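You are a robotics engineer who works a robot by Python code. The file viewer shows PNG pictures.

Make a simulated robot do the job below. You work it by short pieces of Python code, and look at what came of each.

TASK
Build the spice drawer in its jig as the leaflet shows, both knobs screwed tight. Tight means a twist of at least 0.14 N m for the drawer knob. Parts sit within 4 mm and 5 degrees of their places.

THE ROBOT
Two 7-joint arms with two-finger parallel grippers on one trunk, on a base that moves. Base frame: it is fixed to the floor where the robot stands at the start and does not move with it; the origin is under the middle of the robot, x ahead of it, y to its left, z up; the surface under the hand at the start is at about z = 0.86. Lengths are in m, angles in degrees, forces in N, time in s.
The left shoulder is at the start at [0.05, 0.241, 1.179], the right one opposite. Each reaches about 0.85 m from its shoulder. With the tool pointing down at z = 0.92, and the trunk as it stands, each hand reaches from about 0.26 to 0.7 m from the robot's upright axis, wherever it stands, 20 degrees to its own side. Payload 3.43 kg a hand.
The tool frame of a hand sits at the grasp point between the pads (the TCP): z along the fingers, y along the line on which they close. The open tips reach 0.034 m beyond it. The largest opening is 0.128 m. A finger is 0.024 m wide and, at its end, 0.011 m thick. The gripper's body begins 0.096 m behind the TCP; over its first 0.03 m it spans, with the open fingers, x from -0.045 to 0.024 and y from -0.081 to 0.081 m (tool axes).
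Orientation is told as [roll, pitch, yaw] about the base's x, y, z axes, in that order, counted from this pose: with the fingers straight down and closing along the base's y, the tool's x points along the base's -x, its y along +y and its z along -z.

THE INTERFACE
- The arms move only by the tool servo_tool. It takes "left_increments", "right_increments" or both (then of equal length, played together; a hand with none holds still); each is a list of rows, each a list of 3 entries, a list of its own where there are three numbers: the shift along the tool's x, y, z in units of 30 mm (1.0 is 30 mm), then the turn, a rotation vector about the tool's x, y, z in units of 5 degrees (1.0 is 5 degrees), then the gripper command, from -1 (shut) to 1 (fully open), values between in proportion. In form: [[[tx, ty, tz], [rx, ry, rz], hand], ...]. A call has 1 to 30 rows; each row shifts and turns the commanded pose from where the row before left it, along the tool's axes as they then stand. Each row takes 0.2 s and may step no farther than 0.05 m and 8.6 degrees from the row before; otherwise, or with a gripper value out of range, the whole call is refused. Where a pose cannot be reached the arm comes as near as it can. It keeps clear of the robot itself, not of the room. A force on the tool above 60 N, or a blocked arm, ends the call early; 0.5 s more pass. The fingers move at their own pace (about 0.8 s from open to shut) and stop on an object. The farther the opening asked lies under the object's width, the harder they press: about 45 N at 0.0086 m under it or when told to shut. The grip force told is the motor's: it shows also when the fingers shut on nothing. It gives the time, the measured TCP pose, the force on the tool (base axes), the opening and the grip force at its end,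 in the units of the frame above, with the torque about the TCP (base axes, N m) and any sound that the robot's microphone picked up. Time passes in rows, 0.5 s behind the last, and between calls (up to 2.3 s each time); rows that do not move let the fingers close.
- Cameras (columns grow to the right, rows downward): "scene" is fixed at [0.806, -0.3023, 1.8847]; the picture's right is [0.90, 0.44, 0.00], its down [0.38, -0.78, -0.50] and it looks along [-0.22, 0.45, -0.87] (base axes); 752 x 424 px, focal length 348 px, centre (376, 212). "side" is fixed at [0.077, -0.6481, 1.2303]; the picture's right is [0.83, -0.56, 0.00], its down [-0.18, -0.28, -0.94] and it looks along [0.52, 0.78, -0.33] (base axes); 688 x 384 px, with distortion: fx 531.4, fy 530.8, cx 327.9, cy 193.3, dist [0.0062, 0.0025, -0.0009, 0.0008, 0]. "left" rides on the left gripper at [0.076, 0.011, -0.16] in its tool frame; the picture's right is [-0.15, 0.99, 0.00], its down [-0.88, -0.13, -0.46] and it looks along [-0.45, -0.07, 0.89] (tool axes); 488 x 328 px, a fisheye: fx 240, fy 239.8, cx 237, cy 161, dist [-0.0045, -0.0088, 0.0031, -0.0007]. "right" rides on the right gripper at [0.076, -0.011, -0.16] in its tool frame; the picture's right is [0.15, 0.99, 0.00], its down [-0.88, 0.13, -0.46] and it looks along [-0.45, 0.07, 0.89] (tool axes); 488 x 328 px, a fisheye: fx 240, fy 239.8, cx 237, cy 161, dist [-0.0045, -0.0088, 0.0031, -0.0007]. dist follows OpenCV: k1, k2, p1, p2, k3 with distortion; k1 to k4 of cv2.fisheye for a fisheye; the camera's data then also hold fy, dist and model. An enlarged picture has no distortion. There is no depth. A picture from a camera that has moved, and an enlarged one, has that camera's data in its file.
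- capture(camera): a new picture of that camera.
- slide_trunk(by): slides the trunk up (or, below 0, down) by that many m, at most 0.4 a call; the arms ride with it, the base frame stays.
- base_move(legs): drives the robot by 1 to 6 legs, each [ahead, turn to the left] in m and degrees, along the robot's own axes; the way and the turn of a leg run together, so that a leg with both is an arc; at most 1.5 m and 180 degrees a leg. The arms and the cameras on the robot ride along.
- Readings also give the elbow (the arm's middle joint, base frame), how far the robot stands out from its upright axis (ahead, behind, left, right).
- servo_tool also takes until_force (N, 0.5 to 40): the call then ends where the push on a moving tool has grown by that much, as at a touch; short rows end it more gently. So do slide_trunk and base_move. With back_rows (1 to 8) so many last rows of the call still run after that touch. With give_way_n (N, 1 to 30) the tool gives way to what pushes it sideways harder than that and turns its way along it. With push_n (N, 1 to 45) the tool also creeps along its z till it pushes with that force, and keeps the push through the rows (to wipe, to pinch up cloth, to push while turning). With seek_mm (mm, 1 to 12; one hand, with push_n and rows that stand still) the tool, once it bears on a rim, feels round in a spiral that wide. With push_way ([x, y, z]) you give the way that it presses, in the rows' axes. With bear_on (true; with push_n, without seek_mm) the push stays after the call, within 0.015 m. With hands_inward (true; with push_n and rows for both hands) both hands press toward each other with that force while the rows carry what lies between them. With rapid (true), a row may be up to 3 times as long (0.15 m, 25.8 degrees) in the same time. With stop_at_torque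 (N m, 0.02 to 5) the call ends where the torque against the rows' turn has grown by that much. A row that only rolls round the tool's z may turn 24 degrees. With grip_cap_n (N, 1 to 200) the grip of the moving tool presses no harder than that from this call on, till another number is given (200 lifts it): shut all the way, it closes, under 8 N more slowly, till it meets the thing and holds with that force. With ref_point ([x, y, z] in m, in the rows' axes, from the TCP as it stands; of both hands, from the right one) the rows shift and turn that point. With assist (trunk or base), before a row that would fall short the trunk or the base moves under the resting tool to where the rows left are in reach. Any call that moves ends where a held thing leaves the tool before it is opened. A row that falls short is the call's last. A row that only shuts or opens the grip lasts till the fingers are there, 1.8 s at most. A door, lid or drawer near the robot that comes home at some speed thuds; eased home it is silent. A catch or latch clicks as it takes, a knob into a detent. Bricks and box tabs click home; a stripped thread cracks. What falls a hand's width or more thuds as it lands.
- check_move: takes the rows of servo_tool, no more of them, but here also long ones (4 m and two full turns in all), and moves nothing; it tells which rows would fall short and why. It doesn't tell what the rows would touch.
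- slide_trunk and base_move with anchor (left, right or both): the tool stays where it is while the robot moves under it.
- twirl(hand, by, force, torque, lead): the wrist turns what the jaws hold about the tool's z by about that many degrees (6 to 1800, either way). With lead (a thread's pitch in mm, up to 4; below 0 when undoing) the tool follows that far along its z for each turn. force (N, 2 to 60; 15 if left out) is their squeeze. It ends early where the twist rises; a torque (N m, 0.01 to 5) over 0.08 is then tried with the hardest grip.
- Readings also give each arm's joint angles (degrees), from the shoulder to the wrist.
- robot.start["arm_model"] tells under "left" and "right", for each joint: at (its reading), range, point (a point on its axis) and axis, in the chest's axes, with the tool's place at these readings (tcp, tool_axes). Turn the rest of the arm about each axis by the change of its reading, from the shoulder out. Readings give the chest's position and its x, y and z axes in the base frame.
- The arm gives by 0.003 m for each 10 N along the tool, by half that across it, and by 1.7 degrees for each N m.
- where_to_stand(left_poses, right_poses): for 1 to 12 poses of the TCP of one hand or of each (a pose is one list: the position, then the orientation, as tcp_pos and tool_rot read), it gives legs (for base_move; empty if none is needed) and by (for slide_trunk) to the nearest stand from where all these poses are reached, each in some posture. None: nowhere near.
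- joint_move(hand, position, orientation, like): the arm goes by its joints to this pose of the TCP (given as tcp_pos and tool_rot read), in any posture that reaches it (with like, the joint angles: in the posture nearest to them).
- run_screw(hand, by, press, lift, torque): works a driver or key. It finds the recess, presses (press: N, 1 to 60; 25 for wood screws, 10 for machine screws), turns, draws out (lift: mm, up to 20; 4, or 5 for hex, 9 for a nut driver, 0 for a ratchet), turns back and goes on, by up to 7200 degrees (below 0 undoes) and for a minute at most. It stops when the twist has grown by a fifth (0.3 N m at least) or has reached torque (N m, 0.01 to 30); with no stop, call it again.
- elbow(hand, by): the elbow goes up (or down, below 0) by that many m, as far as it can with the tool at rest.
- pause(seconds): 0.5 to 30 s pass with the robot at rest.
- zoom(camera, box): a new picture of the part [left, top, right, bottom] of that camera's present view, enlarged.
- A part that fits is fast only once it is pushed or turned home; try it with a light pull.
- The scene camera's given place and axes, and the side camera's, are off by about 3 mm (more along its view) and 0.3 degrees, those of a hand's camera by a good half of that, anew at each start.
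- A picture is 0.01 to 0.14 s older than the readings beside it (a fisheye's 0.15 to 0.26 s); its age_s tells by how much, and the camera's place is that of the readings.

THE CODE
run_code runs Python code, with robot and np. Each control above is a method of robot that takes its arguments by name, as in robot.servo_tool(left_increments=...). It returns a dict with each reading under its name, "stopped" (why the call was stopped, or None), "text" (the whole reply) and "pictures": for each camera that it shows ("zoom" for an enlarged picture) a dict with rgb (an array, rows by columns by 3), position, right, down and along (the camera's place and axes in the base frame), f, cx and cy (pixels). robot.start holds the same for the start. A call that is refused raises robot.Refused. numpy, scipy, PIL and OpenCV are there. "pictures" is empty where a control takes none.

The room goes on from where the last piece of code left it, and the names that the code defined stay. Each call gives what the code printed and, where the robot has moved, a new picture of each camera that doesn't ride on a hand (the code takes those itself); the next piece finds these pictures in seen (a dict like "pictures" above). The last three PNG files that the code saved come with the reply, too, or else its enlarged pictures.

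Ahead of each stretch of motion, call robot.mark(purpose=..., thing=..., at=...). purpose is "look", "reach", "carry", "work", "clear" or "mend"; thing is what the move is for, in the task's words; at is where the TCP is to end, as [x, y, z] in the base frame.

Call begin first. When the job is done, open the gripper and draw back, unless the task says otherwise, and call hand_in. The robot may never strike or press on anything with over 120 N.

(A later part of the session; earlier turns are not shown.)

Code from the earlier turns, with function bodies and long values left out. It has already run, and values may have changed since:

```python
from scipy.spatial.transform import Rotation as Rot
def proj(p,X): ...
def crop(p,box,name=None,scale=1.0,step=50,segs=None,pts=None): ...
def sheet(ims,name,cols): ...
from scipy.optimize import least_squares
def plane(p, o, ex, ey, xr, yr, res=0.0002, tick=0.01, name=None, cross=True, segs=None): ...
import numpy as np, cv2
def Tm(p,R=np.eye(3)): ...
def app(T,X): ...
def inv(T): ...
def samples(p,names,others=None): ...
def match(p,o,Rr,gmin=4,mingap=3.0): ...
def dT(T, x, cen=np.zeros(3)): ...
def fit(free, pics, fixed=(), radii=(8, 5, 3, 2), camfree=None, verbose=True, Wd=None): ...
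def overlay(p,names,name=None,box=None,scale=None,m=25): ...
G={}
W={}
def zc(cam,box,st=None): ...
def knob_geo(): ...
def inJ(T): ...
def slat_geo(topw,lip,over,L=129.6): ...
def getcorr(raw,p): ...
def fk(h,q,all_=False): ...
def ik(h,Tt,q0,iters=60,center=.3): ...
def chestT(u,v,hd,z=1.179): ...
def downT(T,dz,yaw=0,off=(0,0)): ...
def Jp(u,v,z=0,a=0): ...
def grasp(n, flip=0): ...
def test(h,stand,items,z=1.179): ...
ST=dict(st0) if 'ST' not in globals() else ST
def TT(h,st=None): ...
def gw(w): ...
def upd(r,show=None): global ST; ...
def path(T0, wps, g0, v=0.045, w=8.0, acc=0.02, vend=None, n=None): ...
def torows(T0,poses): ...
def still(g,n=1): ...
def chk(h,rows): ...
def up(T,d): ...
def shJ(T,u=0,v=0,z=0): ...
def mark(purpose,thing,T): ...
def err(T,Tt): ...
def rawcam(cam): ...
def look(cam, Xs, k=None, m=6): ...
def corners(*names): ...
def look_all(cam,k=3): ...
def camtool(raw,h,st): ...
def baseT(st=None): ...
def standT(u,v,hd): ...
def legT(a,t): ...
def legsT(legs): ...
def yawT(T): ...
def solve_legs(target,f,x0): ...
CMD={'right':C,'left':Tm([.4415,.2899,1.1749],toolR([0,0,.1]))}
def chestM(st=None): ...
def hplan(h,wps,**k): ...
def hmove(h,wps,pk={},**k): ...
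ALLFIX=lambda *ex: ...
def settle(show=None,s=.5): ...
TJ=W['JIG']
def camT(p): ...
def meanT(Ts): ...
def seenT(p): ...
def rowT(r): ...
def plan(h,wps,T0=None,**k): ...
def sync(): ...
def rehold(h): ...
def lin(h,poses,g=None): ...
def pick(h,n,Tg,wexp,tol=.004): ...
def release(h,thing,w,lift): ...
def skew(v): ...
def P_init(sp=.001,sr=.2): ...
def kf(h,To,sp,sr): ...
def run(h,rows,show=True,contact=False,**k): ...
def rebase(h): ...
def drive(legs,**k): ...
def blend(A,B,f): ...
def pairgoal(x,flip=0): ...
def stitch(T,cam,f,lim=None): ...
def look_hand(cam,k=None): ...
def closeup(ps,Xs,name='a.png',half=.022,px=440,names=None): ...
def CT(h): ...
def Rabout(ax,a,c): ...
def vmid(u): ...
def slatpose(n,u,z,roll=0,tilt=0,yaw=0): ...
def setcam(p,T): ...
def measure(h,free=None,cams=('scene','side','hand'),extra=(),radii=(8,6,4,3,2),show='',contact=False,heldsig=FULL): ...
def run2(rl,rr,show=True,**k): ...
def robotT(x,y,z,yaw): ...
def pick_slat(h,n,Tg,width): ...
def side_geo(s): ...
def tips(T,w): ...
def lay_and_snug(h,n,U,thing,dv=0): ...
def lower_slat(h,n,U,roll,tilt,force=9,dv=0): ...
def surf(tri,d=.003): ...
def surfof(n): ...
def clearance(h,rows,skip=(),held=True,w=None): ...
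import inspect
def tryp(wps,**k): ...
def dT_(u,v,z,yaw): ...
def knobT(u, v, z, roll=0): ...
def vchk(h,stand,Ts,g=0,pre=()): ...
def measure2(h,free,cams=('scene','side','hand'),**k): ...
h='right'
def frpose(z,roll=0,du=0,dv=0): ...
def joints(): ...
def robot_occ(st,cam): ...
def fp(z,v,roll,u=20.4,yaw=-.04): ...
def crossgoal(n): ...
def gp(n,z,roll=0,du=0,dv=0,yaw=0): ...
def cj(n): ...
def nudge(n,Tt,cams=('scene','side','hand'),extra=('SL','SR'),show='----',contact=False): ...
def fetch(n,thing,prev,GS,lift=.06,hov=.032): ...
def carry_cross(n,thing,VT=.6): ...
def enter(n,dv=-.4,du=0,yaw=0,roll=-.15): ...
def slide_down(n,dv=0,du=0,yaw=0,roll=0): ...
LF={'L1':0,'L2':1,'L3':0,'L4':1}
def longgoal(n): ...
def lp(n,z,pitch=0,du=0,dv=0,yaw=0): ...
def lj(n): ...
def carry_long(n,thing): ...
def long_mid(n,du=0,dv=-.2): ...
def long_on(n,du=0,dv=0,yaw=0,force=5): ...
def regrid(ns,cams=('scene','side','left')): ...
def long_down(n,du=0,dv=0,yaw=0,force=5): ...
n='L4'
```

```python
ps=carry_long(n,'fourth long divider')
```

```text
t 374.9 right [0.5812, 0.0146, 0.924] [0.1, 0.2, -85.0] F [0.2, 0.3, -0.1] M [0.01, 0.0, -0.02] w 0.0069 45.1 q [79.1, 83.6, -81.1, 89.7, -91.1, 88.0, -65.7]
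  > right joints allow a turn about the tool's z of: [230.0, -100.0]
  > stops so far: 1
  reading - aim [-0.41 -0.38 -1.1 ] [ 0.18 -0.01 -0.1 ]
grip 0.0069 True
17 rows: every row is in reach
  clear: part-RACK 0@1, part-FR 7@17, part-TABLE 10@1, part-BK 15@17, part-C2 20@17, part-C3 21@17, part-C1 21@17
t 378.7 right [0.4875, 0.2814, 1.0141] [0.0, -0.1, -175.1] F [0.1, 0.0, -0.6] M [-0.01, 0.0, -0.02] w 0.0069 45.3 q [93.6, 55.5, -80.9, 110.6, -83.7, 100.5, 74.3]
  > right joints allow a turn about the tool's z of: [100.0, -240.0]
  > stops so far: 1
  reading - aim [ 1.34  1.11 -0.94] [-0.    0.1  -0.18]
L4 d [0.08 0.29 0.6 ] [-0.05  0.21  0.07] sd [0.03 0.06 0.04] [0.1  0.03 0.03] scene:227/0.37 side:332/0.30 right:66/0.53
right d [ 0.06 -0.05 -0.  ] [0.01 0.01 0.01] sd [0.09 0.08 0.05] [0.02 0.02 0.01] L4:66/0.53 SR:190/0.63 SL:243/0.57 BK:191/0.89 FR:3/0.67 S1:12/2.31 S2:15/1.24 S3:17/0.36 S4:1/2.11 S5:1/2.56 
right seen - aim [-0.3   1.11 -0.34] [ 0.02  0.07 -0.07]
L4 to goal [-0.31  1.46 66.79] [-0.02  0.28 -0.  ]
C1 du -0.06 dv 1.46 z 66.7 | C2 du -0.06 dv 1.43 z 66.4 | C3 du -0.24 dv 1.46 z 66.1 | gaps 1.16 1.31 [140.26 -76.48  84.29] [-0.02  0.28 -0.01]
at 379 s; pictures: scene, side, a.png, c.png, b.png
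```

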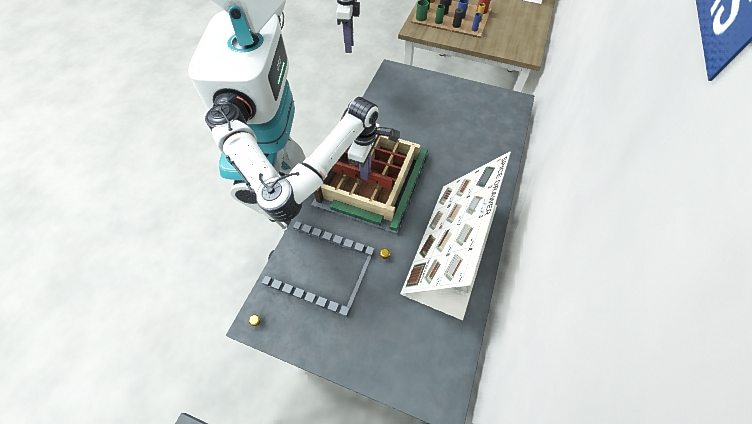

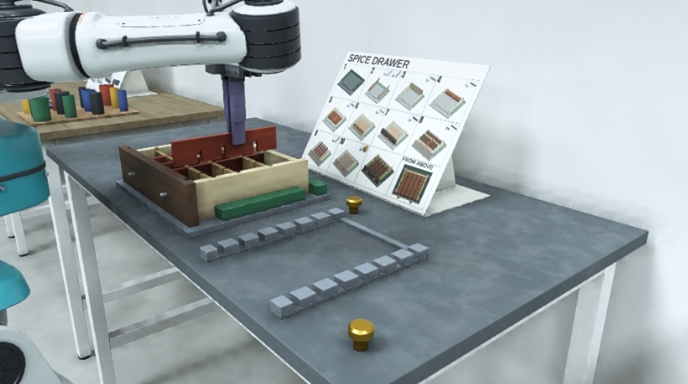

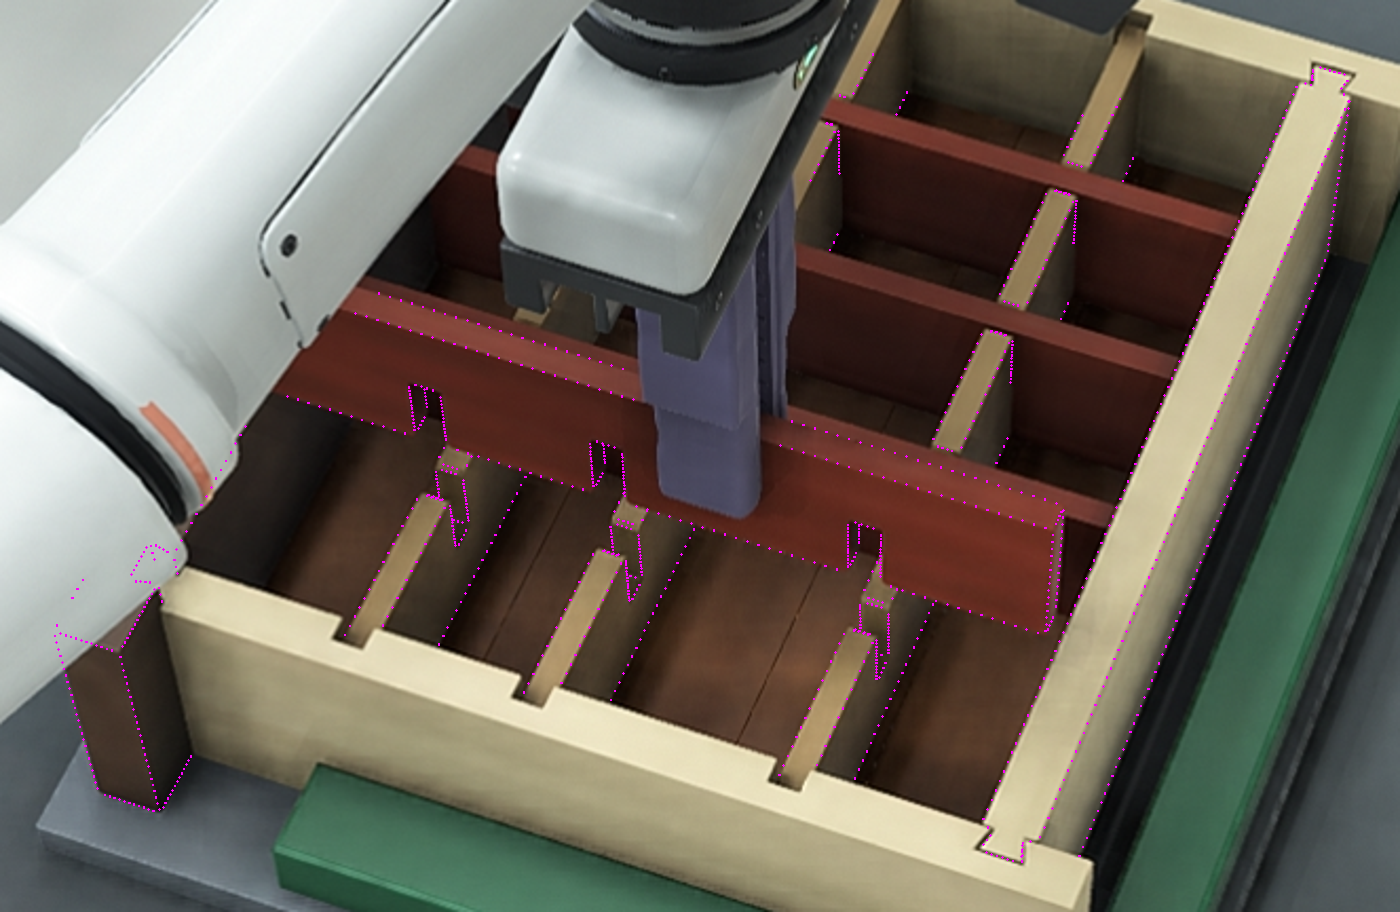

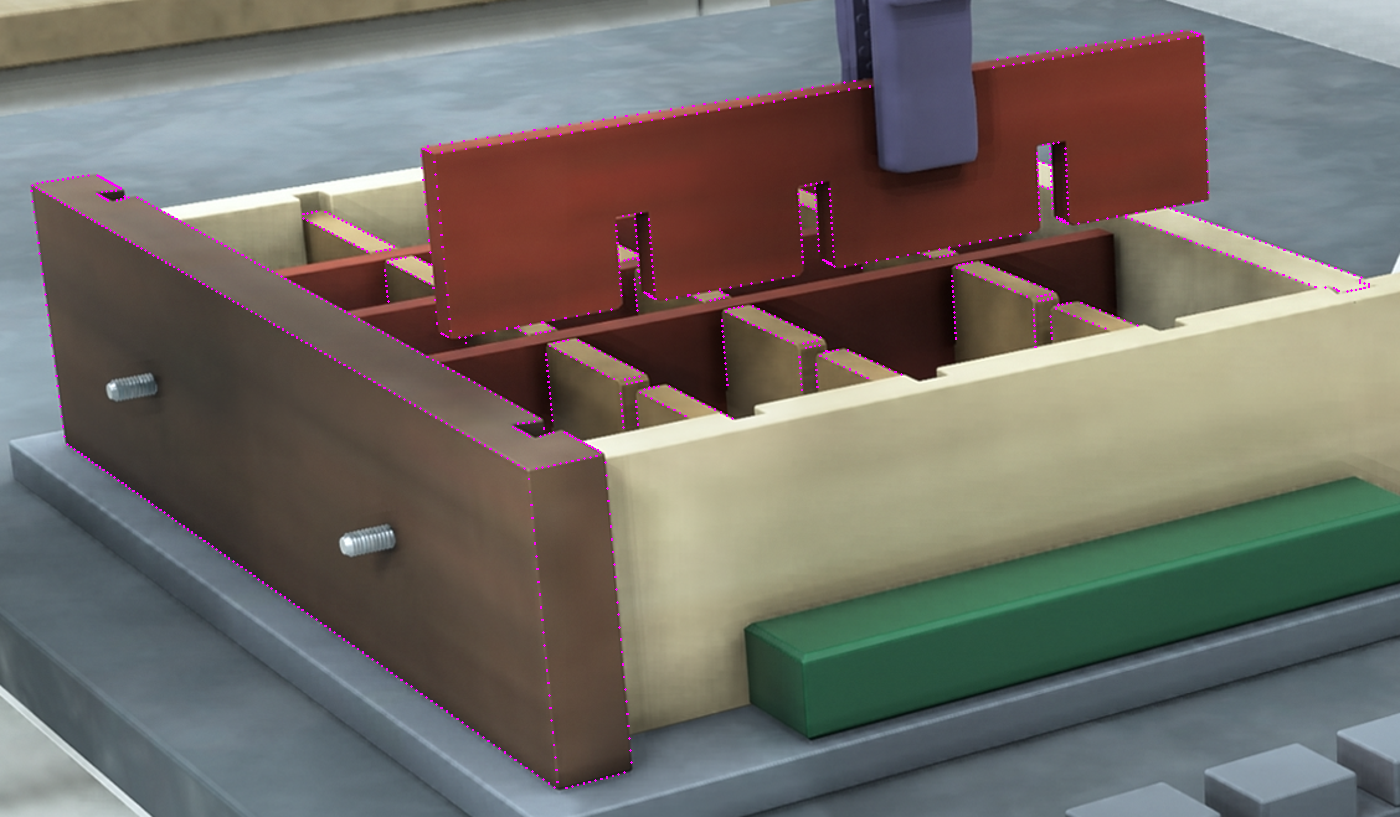

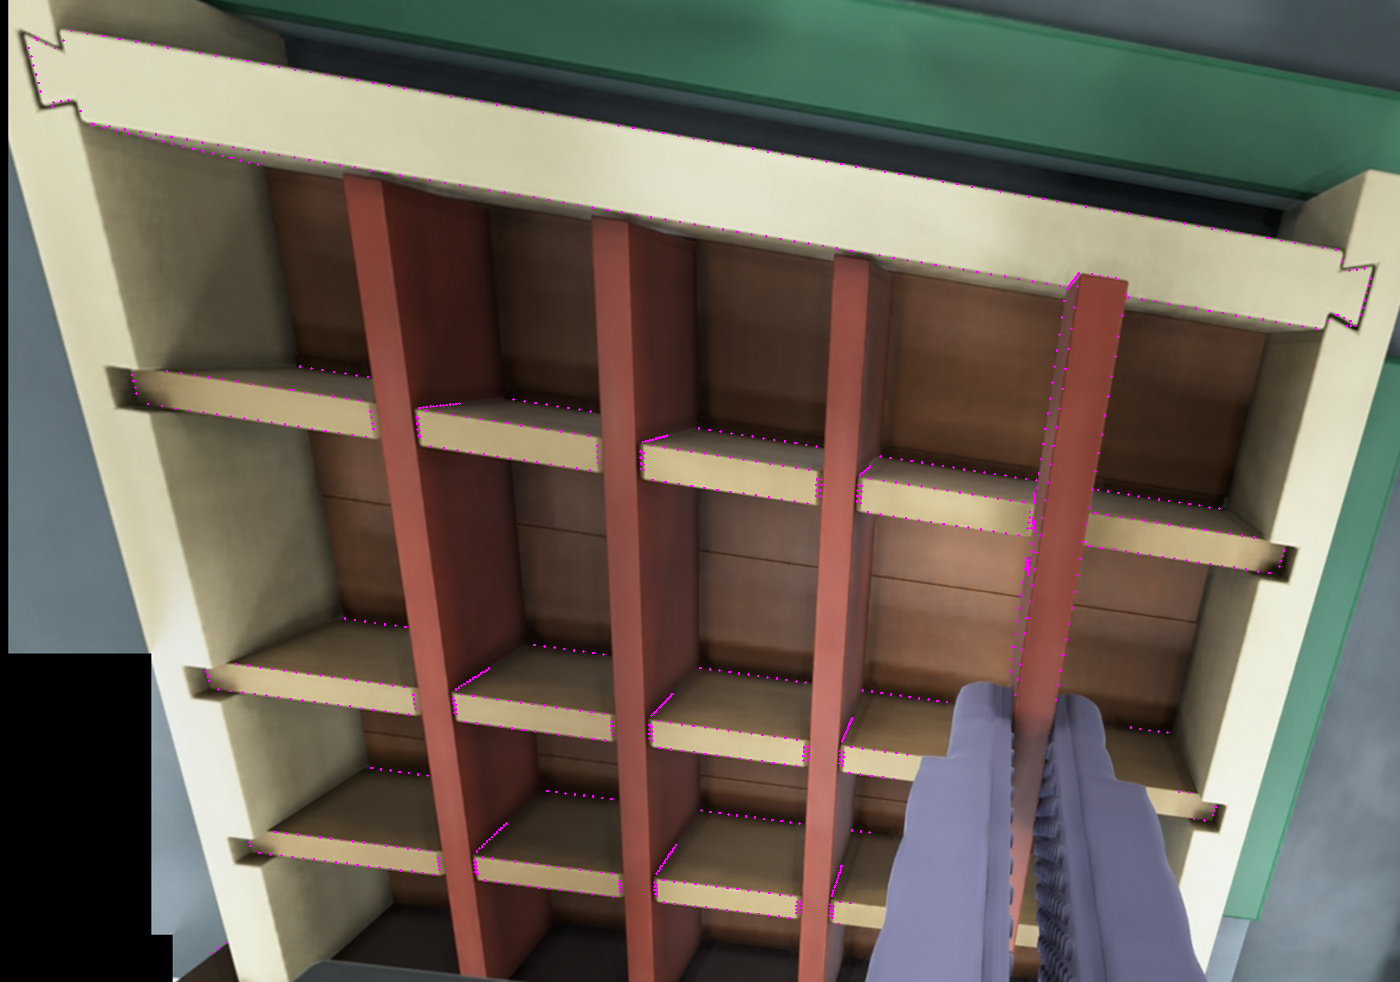

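```python
o=long_mid(n,du=0,dv=0)
```

```text
t 381.8 right [0.4866, 0.2794, 0.973] [-0.1, 0.3, -175.0] F [0.5, 0.0, -0.2] M [-0.02, -0.03, 0.0] w 0.0069 44.4 q [88.6, 57.0, -83.1, 112.7, -88.8, 95.4, 74.0]
  > right joints allow a turn about the tool's z of: [90.0, -240.0]
  > stops so far: 1
  reading - aim [ 0.2   0.55 -0.59] [ 0.08 -0.02 -0.08]
L4 d [ 0.21 -0.88  0.18] [ 0.22 -0.09  0.01] sd [0.08 0.09 0.05] [0.11 0.04 0.05] scene:158/0.18 side:150/0.27 right:61/0.53
right d [ 0.13 -0.15 -0.02] [0.03 0.03 0.01] sd [0.08 0.08 0.05] [0.02 0.02 0.01] L4:61/0.53 SR:184/0.80 SL:35/1.22 BK:166/1.78 S1:10/2.18 S2:9/0.73 S3:15/0.69 S5:2/2.65 S6:4/2.57 C1:122/0.53 
right seen - aim [-0.64  0.09  0.04] [ 0.02  0.03 -0.05]
L4 to goal [-0.57 -0.77 25.75] [ 0.21 -0.11 -0.05]
[-0.24, 0.05, -0.55] [-0.01, -0.05, -0.02]
C1 du -0.48 dv -0.71 z 25.2 | C2 du -0.62 dv -0.77 z 25.3 | C3 du -0.69 dv -0.81 z 25.5 | gaps 0.90 1.58 [140.   -78.71  43.25] [ 0.21 -0.11 -0.06]
at 382 s; pictures: scene, side, a.png, b.png
```

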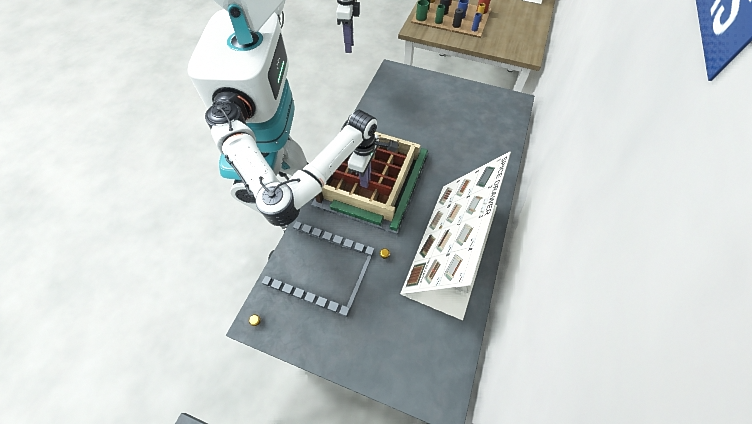

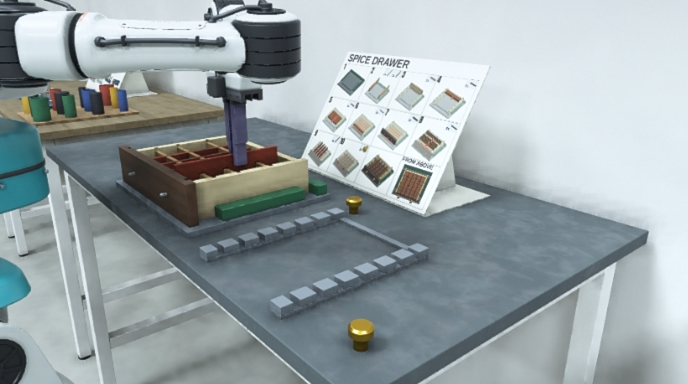

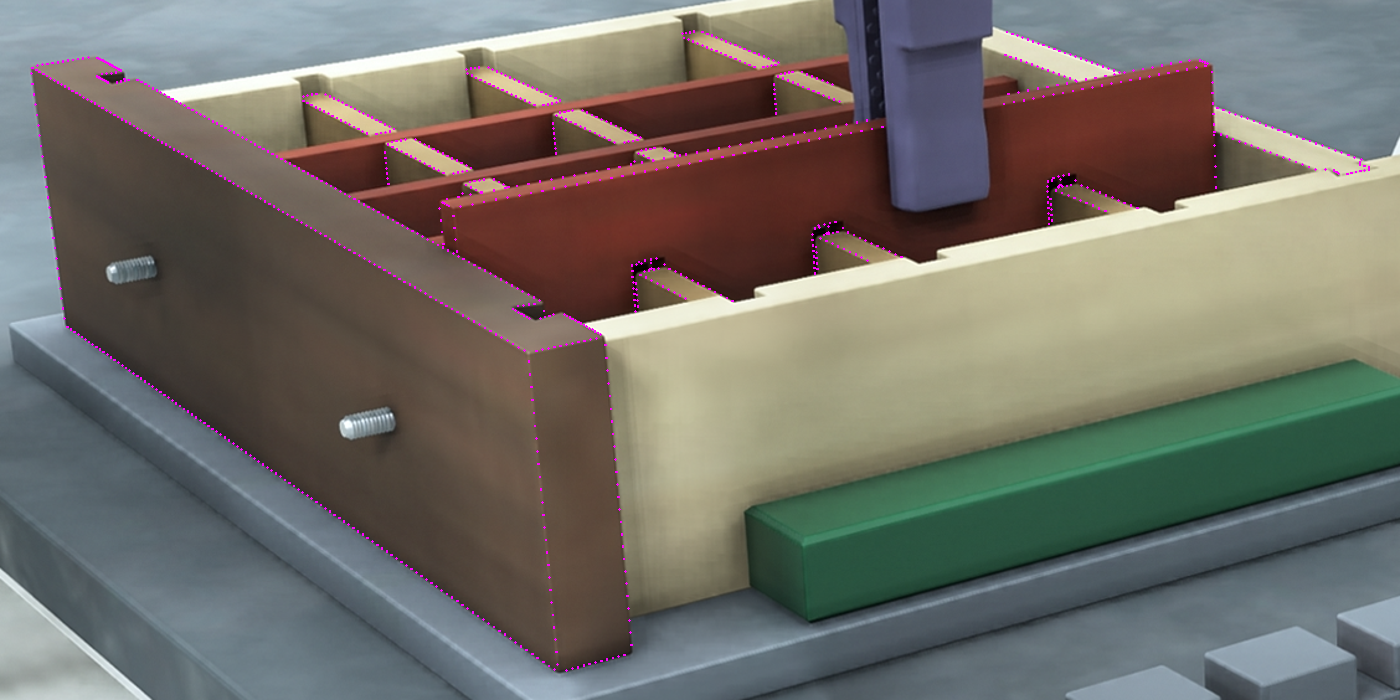

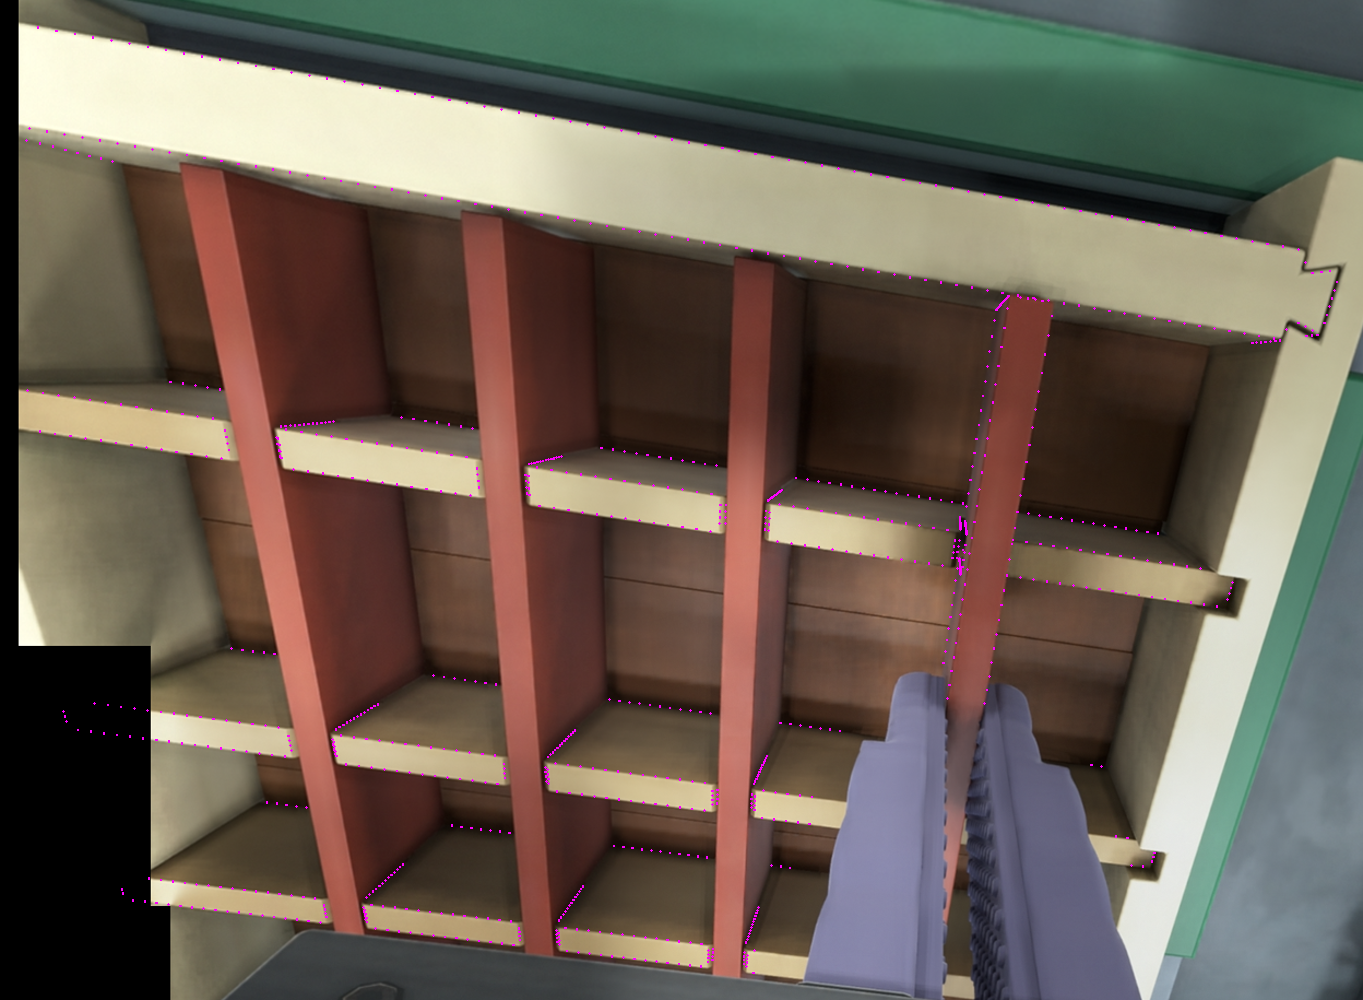

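```python
o=long_down(n,du=-.1,dv=-.2)
```

```text
t 385.8 right [0.4866, 0.2782, 0.9485] [-0.1, 0.2, -175.0] F [0.0, 0.1, 0.4] M [-0.03, 0.0, 0.02] w 0.0069 44.8 q [85.6, 57.1, -84.3, 112.7, -91.6, 92.6, 73.7]
STOPPED stopped in row 14 (right hand): the force on the tool changed by as much as was asked; the commanded pose now lies on the row's line, as far along as the tool got
  > right joints allow a turn about the tool's z of: [90.0, -240.0]
  > stops so far: 1
  > stopped in row 14 (right hand): the force on the tool changed by as much as was asked; the commanded pose now lies on the row's line, as far along as the tool got
  reading - aim [-0.49 -1.44  0.  ] [ 0.29 -0.04 -0.12]
(array([140.47, -78.14,  18.2 ]), array([-0.  ,  0.  , -0.01]))
L4 d [ 0.84 -0.35 -1.17] [0.03 0.04 0.13] sd [0.08 0.09 0.06] [0.1  0.05 0.06] scene:102/0.34 side:89/0.21 right:73/0.28
right d [ 0.07 -0.05 -0.05] [0.01 0.   0.01] sd [0.09 0.08 0.05] [0.02 0.02 0.01] L4:73/0.28 SR:174/1.12 SL:9/1.15 BK:118/2.43 S1:9/1.95 S2:8/0.73 S3:9/0.94 S5:10/1.46 C1:14/1.31 C2:117/0.82 C
right seen - aim [-0.64 -0.09  0.78] [-0.21  0.03 -0.06]
L4 to goal [-0.01 -0.85  0.3 ] [-0.19  0.06  0.06]
[0.43, -0.05, 0.05] [-0.02, 0.03, 0.01]
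C1 du -0.02 dv -0.90 z -0.0 | C2 du -0.23 dv -0.86 z -0.1 | C3 du -0.24 dv -0.77 z -0.1 | gaps 1.46 1.01 [140.56 -78.79  17.8 ] [-0.19  0.06  0.05]
at 386 s; pictures: scene, side, a.png, b.png
```

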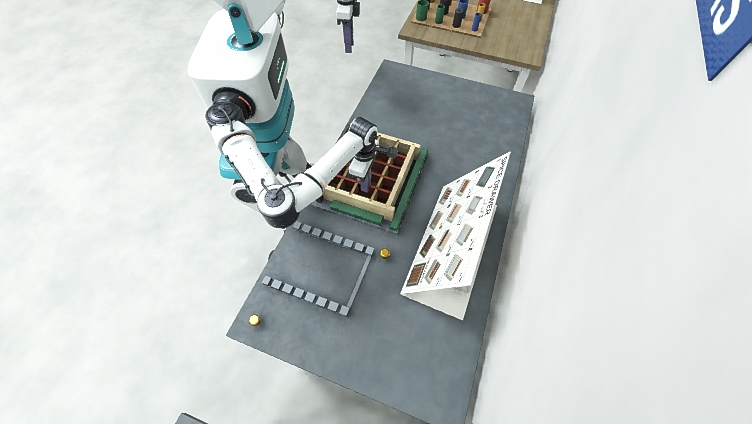

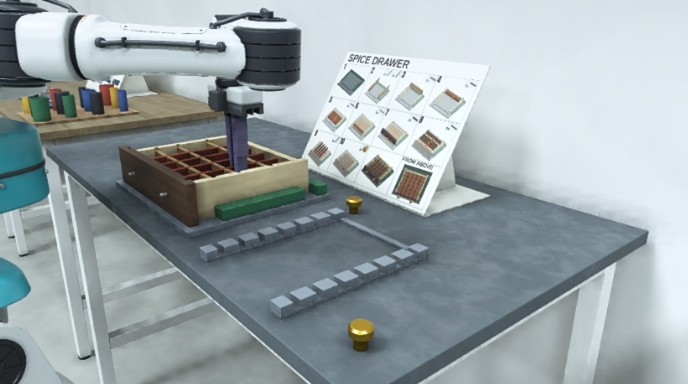

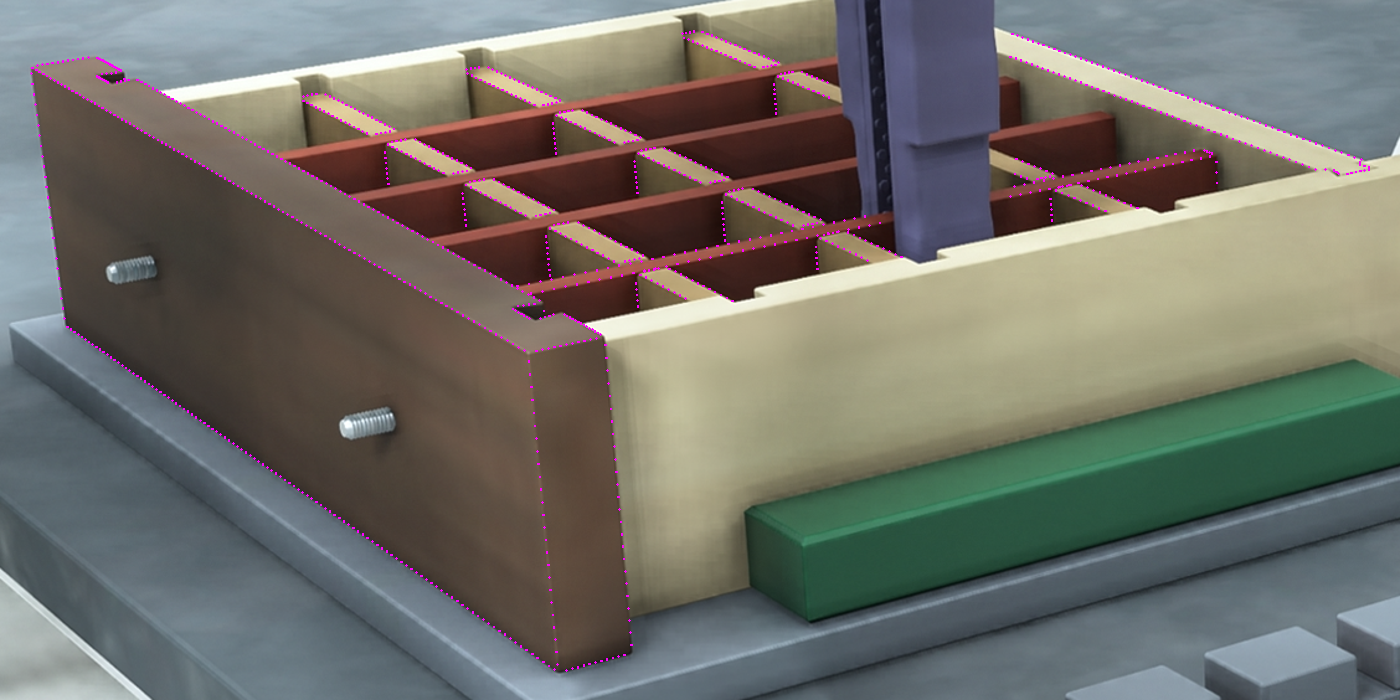

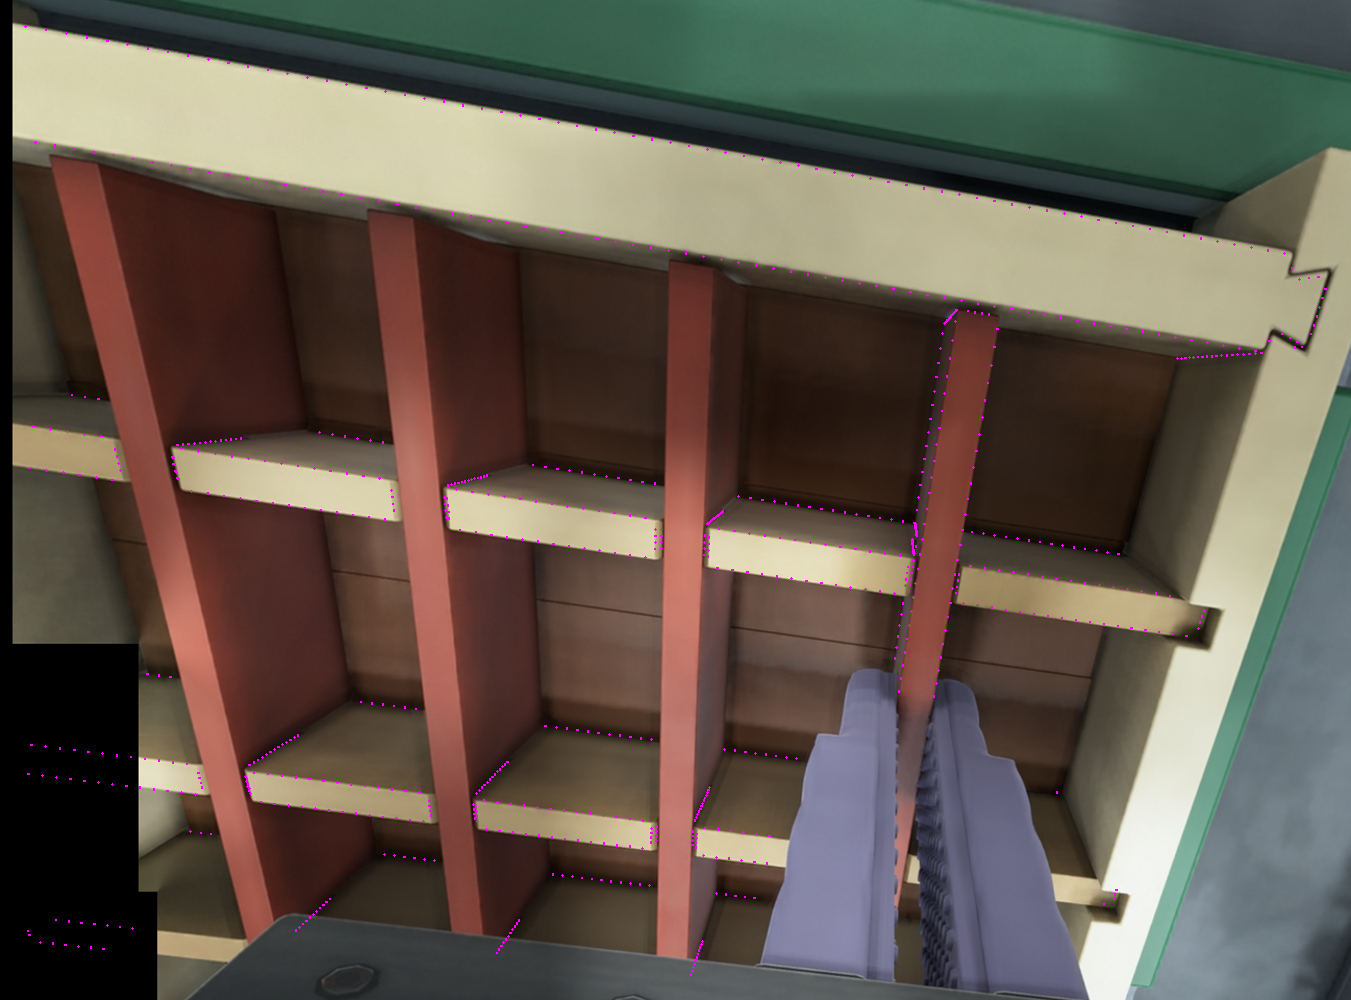

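```python
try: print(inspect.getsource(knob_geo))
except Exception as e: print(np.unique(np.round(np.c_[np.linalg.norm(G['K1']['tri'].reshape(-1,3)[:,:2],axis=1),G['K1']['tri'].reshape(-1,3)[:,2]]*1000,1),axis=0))
ims=[]
for k in('K1','K2'):
    for cam in('side','scene'):
        X=app(W[k],np.array([[x,y,z] for x in(-.02,.02) for y in(-.02,.02) for z in(-.003,.035)]))
        q=look(cam,X,k=6);c=proj(q,app(W[k],[0,0,.015]));hw=.026*q['f']/np.linalg.norm(W[k][:3,3]-q['position'])
        ims.append(crop(q,[c[0]-hw,c[1]-hw,c[0]+hw,c[1]+hw],None,300/hw,0))
sheet(ims,'a.png',2)
T=W['FR'];q=look('side',app(T,np.array([[-.03,-.1,.02],[-.03,.1,.06],[0,-.1,.02],[0,.1,.06]])),k=6)
i1=plane(q,app(T,[0,-.08,0]),T[:3,0],T[:3,2],(-.030,0),(.028,.050),res=.00005,tick=.002)
i2=plane(q,app(T,[0,.08,0]),T[:3,0],T[:3,2],(-.030,0),(.028,.050),res=.00005,tick=.002)
sheet([i1,i2],'b.png',2)
```

```text
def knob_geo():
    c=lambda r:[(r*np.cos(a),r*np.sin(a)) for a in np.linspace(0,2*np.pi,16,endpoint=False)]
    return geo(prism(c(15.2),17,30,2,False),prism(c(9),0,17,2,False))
at 386 s; pictures: a.png, b.png
```

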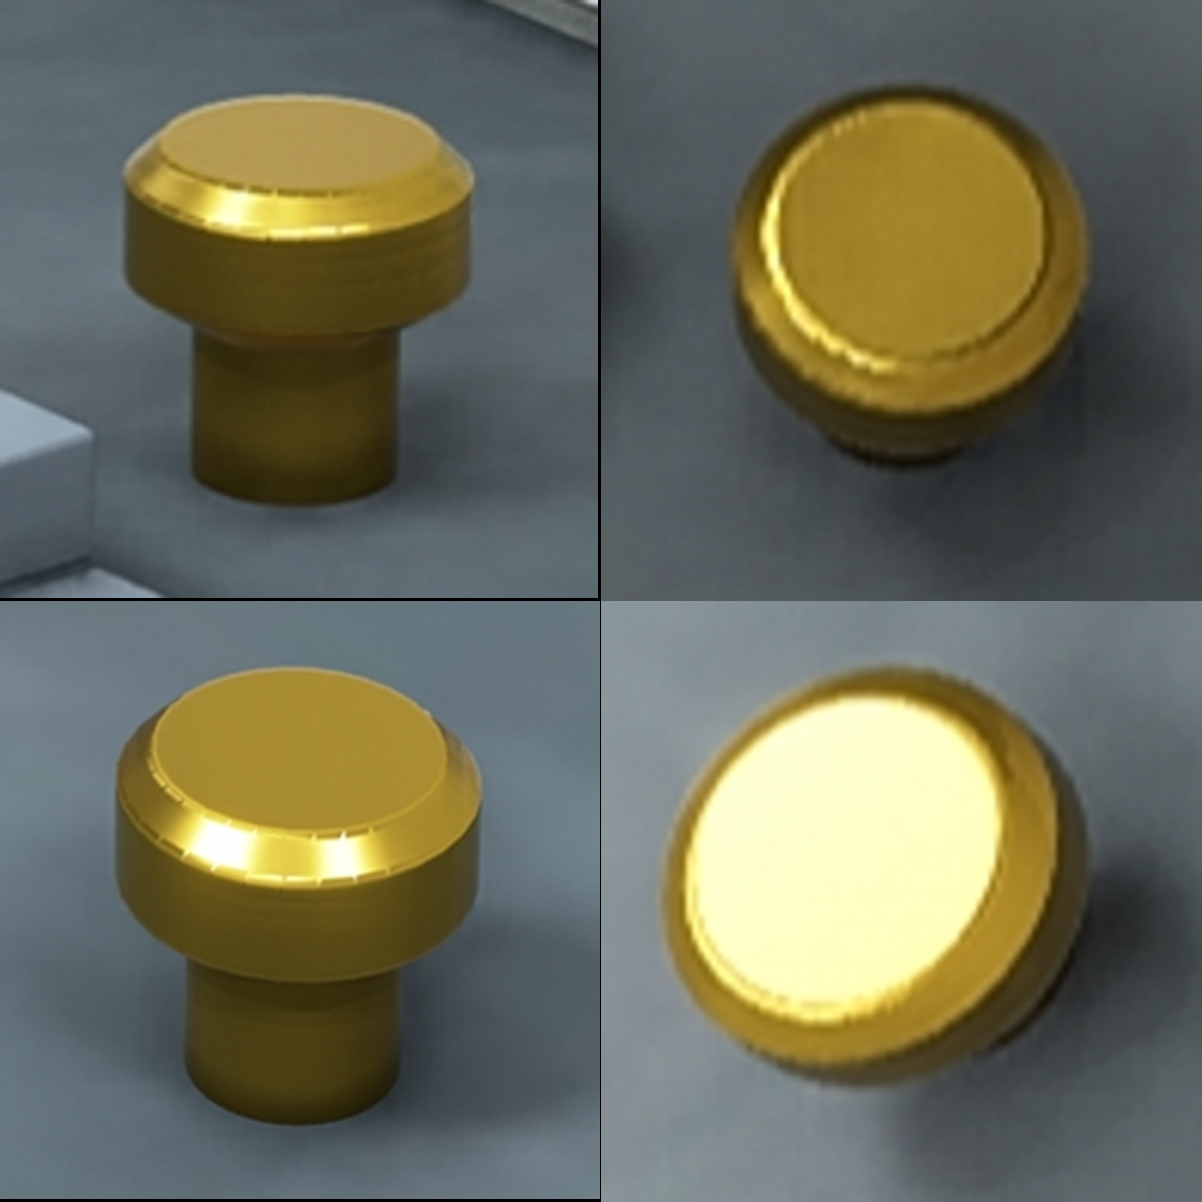

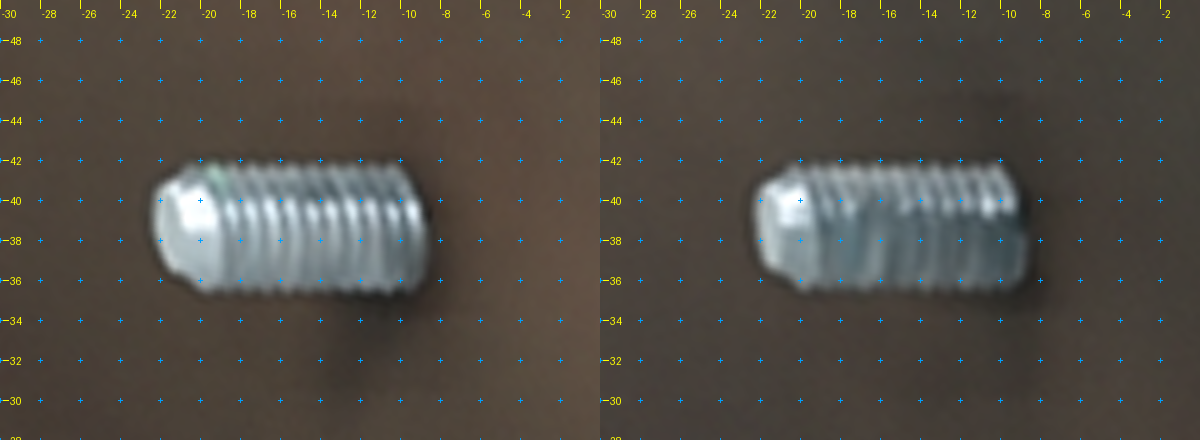

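```python
SZ=38.7
def follow(h,Cc,Ts,q0,n=12):
    q=np.array(q0,float);out=[];T0=fk(h,q)
    for T in Ts:
        T=inv(Cc)@T
        for f in np.linspace(0,1,n+1)[1:]:
            q,e,pts=ik(h,blend(T0,T,f),q,15,0.02)
        T0=T;out.append((q.copy(),e,app(inv(TJ)@Cc,pts[3])))
    return out
def after(legs):
    A=inv(TJ)@baseT()@legsT(legs);return A[0,3],A[1,3],yawT(A)
q0=ST['right_joint angles']
print(np.round(err(chestM()@fk('right',np.array(q0)),TT('right')),1))
for legs in([[-.33,16]],[[-.35,16]],[[-.37,20]],[[-.33,10]]):
    st=after(legs);Cc=chestT(*st,1.178);print(legs,np.round(st,3))
    for roll in(0,90,-90):
        o=follow('right',Cc,[knobT(-70,80,130,roll),knobT(-52,80,SZ,roll),knobT(-52,-80,SZ,roll)],[85,70,-85,95,-90,90,-60])
        print('  roll',roll,[(np.round(q).astype(int).tolist(),round(e,3),np.round(el,2).tolist()) for q,e,el in o[1:]])
    o=follow('right',Cc,[dT_(25,-586,36,-90)],[85,70,-85,95,-90,90,-60]);print('  K2',np.round(o[0][0]),round(o[0][1],3))
```

```text
[[ 1.1  0.8 -0.6]
 [ 0.  -0.  -0. ]]
[[-0.33, 16]] [-0.61  -0.114 34.403]
  roll 0 [([87, -4, -142, 86, -151, 111, 147], np.float64(0.0), [-0.2, -0.08, 0.27]), ([89, 16, -146, 114, -162, 114, 159], np.float64(0.074), [-0.14, -0.18, 0.28])]
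  roll 90 [([89, -7, -146, 86, -145, 109, -119], np.float64(0.0), [-0.21, -0.07, 0.29]), ([89, 16, -146, 114, -162, 114, -110], np.float64(0.075), [-0.14, -0.17, 0.28])]
  roll -90 [([89, -7, -146, 86, -145, 109, 61], np.float64(0.0), [-0.21, -0.07, 0.29]), ([89, 16, -146, 114, -162, 114, 70], np.float64(0.075), [-0.14, -0.17, 0.28])]
  K2 [ 77.  97. -87.  60. -84.  82. -93.] 0.0
[[-0.35, 16]] [-0.628 -0.122 34.403]
  roll 0 [([85, -2, -140, 82, -154, 108, 143], np.float64(0.0), [-0.21, -0.1, 0.27]), ([89, 17, -146, 111, -163, 114, 156], np.float64(0.047), [-0.16, -0.19, 0.29])]
  roll 90 [([89, -6, -146, 82, -146, 106, -121], np.float64(0.0), [-0.22, -0.08, 0.28]), ([89, 17, -146, 111, -163, 114, -114], np.float64(0.047), [-0.16, -0.19, 0.29])]
  roll -90 [([87, -4, -143, 82, -150, 107, 56], np.float64(0.0), [-0.22, -0.09, 0.28]), ([89, 17, -146, 111, -163, 114, 66], np.float64(0.047), [-0.16, -0.19, 0.29])]
  K2 [ 78.  93. -87.  55. -84.  83. -94.] 0.0
[[-0.37, 20]] [-0.639 -0.142 38.403]
  roll 0 [([85, 1, -139, 80, -154, 108, 143], np.float64(0.0), [-0.21, -0.1, 0.26]), ([89, 21, -146, 110, -163, 114, 156], np.float64(0.042), [-0.16, -0.2, 0.28])]
  roll 90 [([89, -3, -146, 80, -146, 105, -122], np.float64(0.0), [-0.23, -0.09, 0.28]), ([89, 21, -146, 110, -163, 114, -114], np.float64(0.042), [-0.16, -0.2, 0.28])]
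  roll -90 [([87, -1, -142, 80, -150, 107, 55], np.float64(0.0), [-0.22, -0.09, 0.27]), ([89, 21, -146, 110, -163, 114, 66], np.float64(0.042), [-0.16, -0.2, 0.28])]
  K2 [ 77.  97. -88.  57. -83.  82. -92.] 0.0
[[-0.33, 10]] [-0.618 -0.098 28.403]
  roll 0 [([85, -6, -140, 83, -156, 108, 143], np.float64(0.0), [-0.21, -0.1, 0.27]), ([90, 13, -146, 111, -163, 114, 157], np.float64(0.042), [-0.16, -0.19, 0.29])]
  roll 90 [([89, -11, -146, 83, -148, 105, -122], np.float64(0.0), [-0.23, -0.08, 0.28]), ([90, 13, -146, 111, -163, 114, -113], np.float64(0.042), [-0.16, -0.19, 0.29])]
  roll -90 [([87, -8, -143, 83, -152, 107, 56], np.float64(0.0), [-0.22, -0.09, 0.28]), ([90, 13, -146, 111, -163, 114, 67], np.float64(0.042), [-0.16, -0.19, 0.29])]
  K2 [ 79.  84. -85.  50. -87.  85. -96.] 0.0
at 386 s; pictures: none, as the robot has not moved
```

```python
K1g=dT_(297.5,-265.7,36.5,-90)
pre=[up(CMD['right'],.06),up(K1g,.08),K1g,up(K1g,.10)]
def mix(A,B,k): return [blend(A,B,f) for f in np.linspace(0,1,k+1)[1:]]
for legs in([[-.33,16]],[[-.35,12]],[[-.37,20]],[[-.40,22]]):
    st=after(legs);M=standT(*st)@inv(baseT());print(legs,np.round(st,3),'K2 d',round(np.linalg.norm((inv(TJ)@standT(*st)@Tm([.05,-.241,0]))[:2,3]-[.025,-.586]),3))
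    for roll in(60,):
        A=M@up(K1g,.10)
        Ts=mix(A,knobT(-90,60,110,roll),4)+[knobT(-52,80,SZ,roll),knobT(-37,80,SZ,roll),knobT(-90,60,SZ,roll)]
        Ts+=mix(Ts[-1],dT_(25,-586,130,-90),5)+[dT_(25,-586,36,-90),dT_(25,-586,130,-90)]
        Ts+=mix(Ts[-1],knobT(-90,-100,90,roll),4)+[knobT(-52,-80,SZ,roll),knobT(-37,-80,SZ,roll)]
        print('  ',roll,vchk('right',st,Ts,pre=pre))
```

```text
[[-0.33, 16]] [-0.61  -0.114 34.403] K2 d 0.548
   60 right hand would fall short: row 7, 8, 9, 10, 11, 12, 13, 21, 22, 23, 24 (row 7: joint 5 at its end (1 is at the shoulder); short by 0.042 m and 21.0 degrees; another posture of the arm reaches the last pose; with assist the robot looks for a place from which the rows are in reach)
[[-0.35, 12]] [-0.633 -0.112 30.403] K2 d 0.573
   60 right hand would fall short: row 7, 8, 9, 10, 11, 12, 13, 21, 22, 23, 24 (row 7: joint 5 at its end (1 is at the shoulder); short by 0.04 m and 19.0 degrees; another posture of the arm reaches the last pose; with assist the robot looks for a place from which the rows are in reach)
[[-0.37, 20]] [-0.639 -0.142 38.403] K2 d 0.555
   60 right hand would fall short: row 7, 8, 9, 10, 11, 12, 13, 21, 22, 23, 24 (row 7: joint 5 at its end (1 is at the shoulder); short by 0.041 m and 24.0 degrees; another posture of the arm reaches the last pose; with assist the robot looks for a place from which the rows are in reach)
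[[-0.4, 22]] [-0.662 -0.162 40.403] K2 d 0.563
   60 right hand would fall short: row 7, 8, 9, 10, 11, 12, 13, 21, 22, 23, 24 (row 7: joint 5 at its end (1 is at the shoulder); short by 0.04 m and 24.0 degrees; another posture of the arm reaches the last pose; with assist the robot looks for a place from which the rows are in reach)
at 386 s; pictures: scene, side
```

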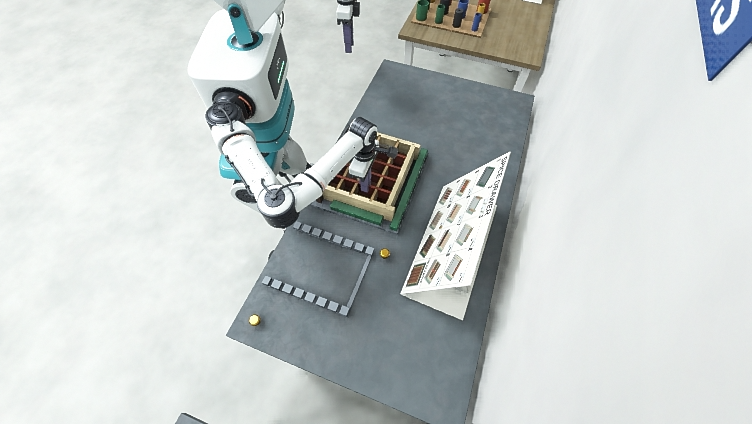

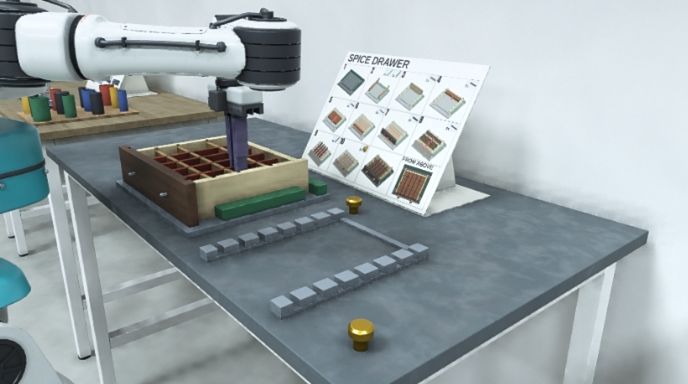

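```python
AM=robot.start['arm_model']['right'];RNG=np.array(AM['range']);print(RNG.tolist(),AM['at'])
import io
def fkall(q):
    o=fk('right',np.array(q,float),True);return o
o=fkall(q0);print(type(o),len(o),np.round(o[1],3))
def ikel(Tt,el,q0):
    def rs(q):
        T,pts=fkall(q)
        return np.r_[(T[:3,3]-Tt[:3,3])*10,Rot.from_matrix(T[:3,:3]@Tt[:3,:3].T).as_rotvec()*2,(pts[3]-el)*.05]
    s=least_squares(rs,q0,x_scale=50);return s.x,np.linalg.norm(s.fun[:6]),fkall(s.x)[1]
def sweep(st,T,z=1.178):
    Cc=chestT(*st,z);Tt=inv(Cc)@T;S_=np.array([.05,-.2412,0]);Wr=Tt[:3,3]-Tt[:3,2]*.236;d=Wr-S_;L=np.linalg.norm(d);d/=L
    e1=np.array([0,0,1.])-d[2]*d;e1/=np.linalg.norm(e1);e2=np.cross(d,e1);r=np.sqrt(max(.305**2-L*L/4,0));q=np.array([85,20,-140,90,-150,90,0.])
    for psi in range(60,271,20):
        el=S_+d*L/2+r*(np.cos(np.radians(psi))*e1+np.sin(np.radians(psi))*e2)
        q,e,pts=ikel(Tt,el,q);print('   psi',psi,np.round(q).astype(int),'e%.3f'%e,'elbow robot',np.round(pts[3],2),'J',np.round(app(inv(TJ)@Cc,pts[3]),2))
st=after([[-.35,12]])
for vv in(80,-80):
    print(vv);sweep(st,knobT(-45,vv,SZ,0))
```

```text
[[-66.0, 170.0], [-23.0, 147.0], [-147.0, 147.0], [2.0, 144.0], [-164.0, 164.0], [-115.0, 115.0], [-172.0, 172.0]] [103.97, 19.04, -71.9, 101.35, -71.62, 108.93, -92.46]
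Traceback (most recent call last):
  File "code156", line 6, in <module>
    o=fkall(q0);print(type(o),len(o),np.round(o[1],3))
  File "code156", line 5, in fkall
    o=fk('right',np.array(q,float),True);return o
  File "code23", line 37, in fk
    m=AM[h];T=np.eye(4);pts=[];axs=[]
      ~~^^^
KeyError: 'right'
at 386 s; pictures: none, as the robot has not moved
```

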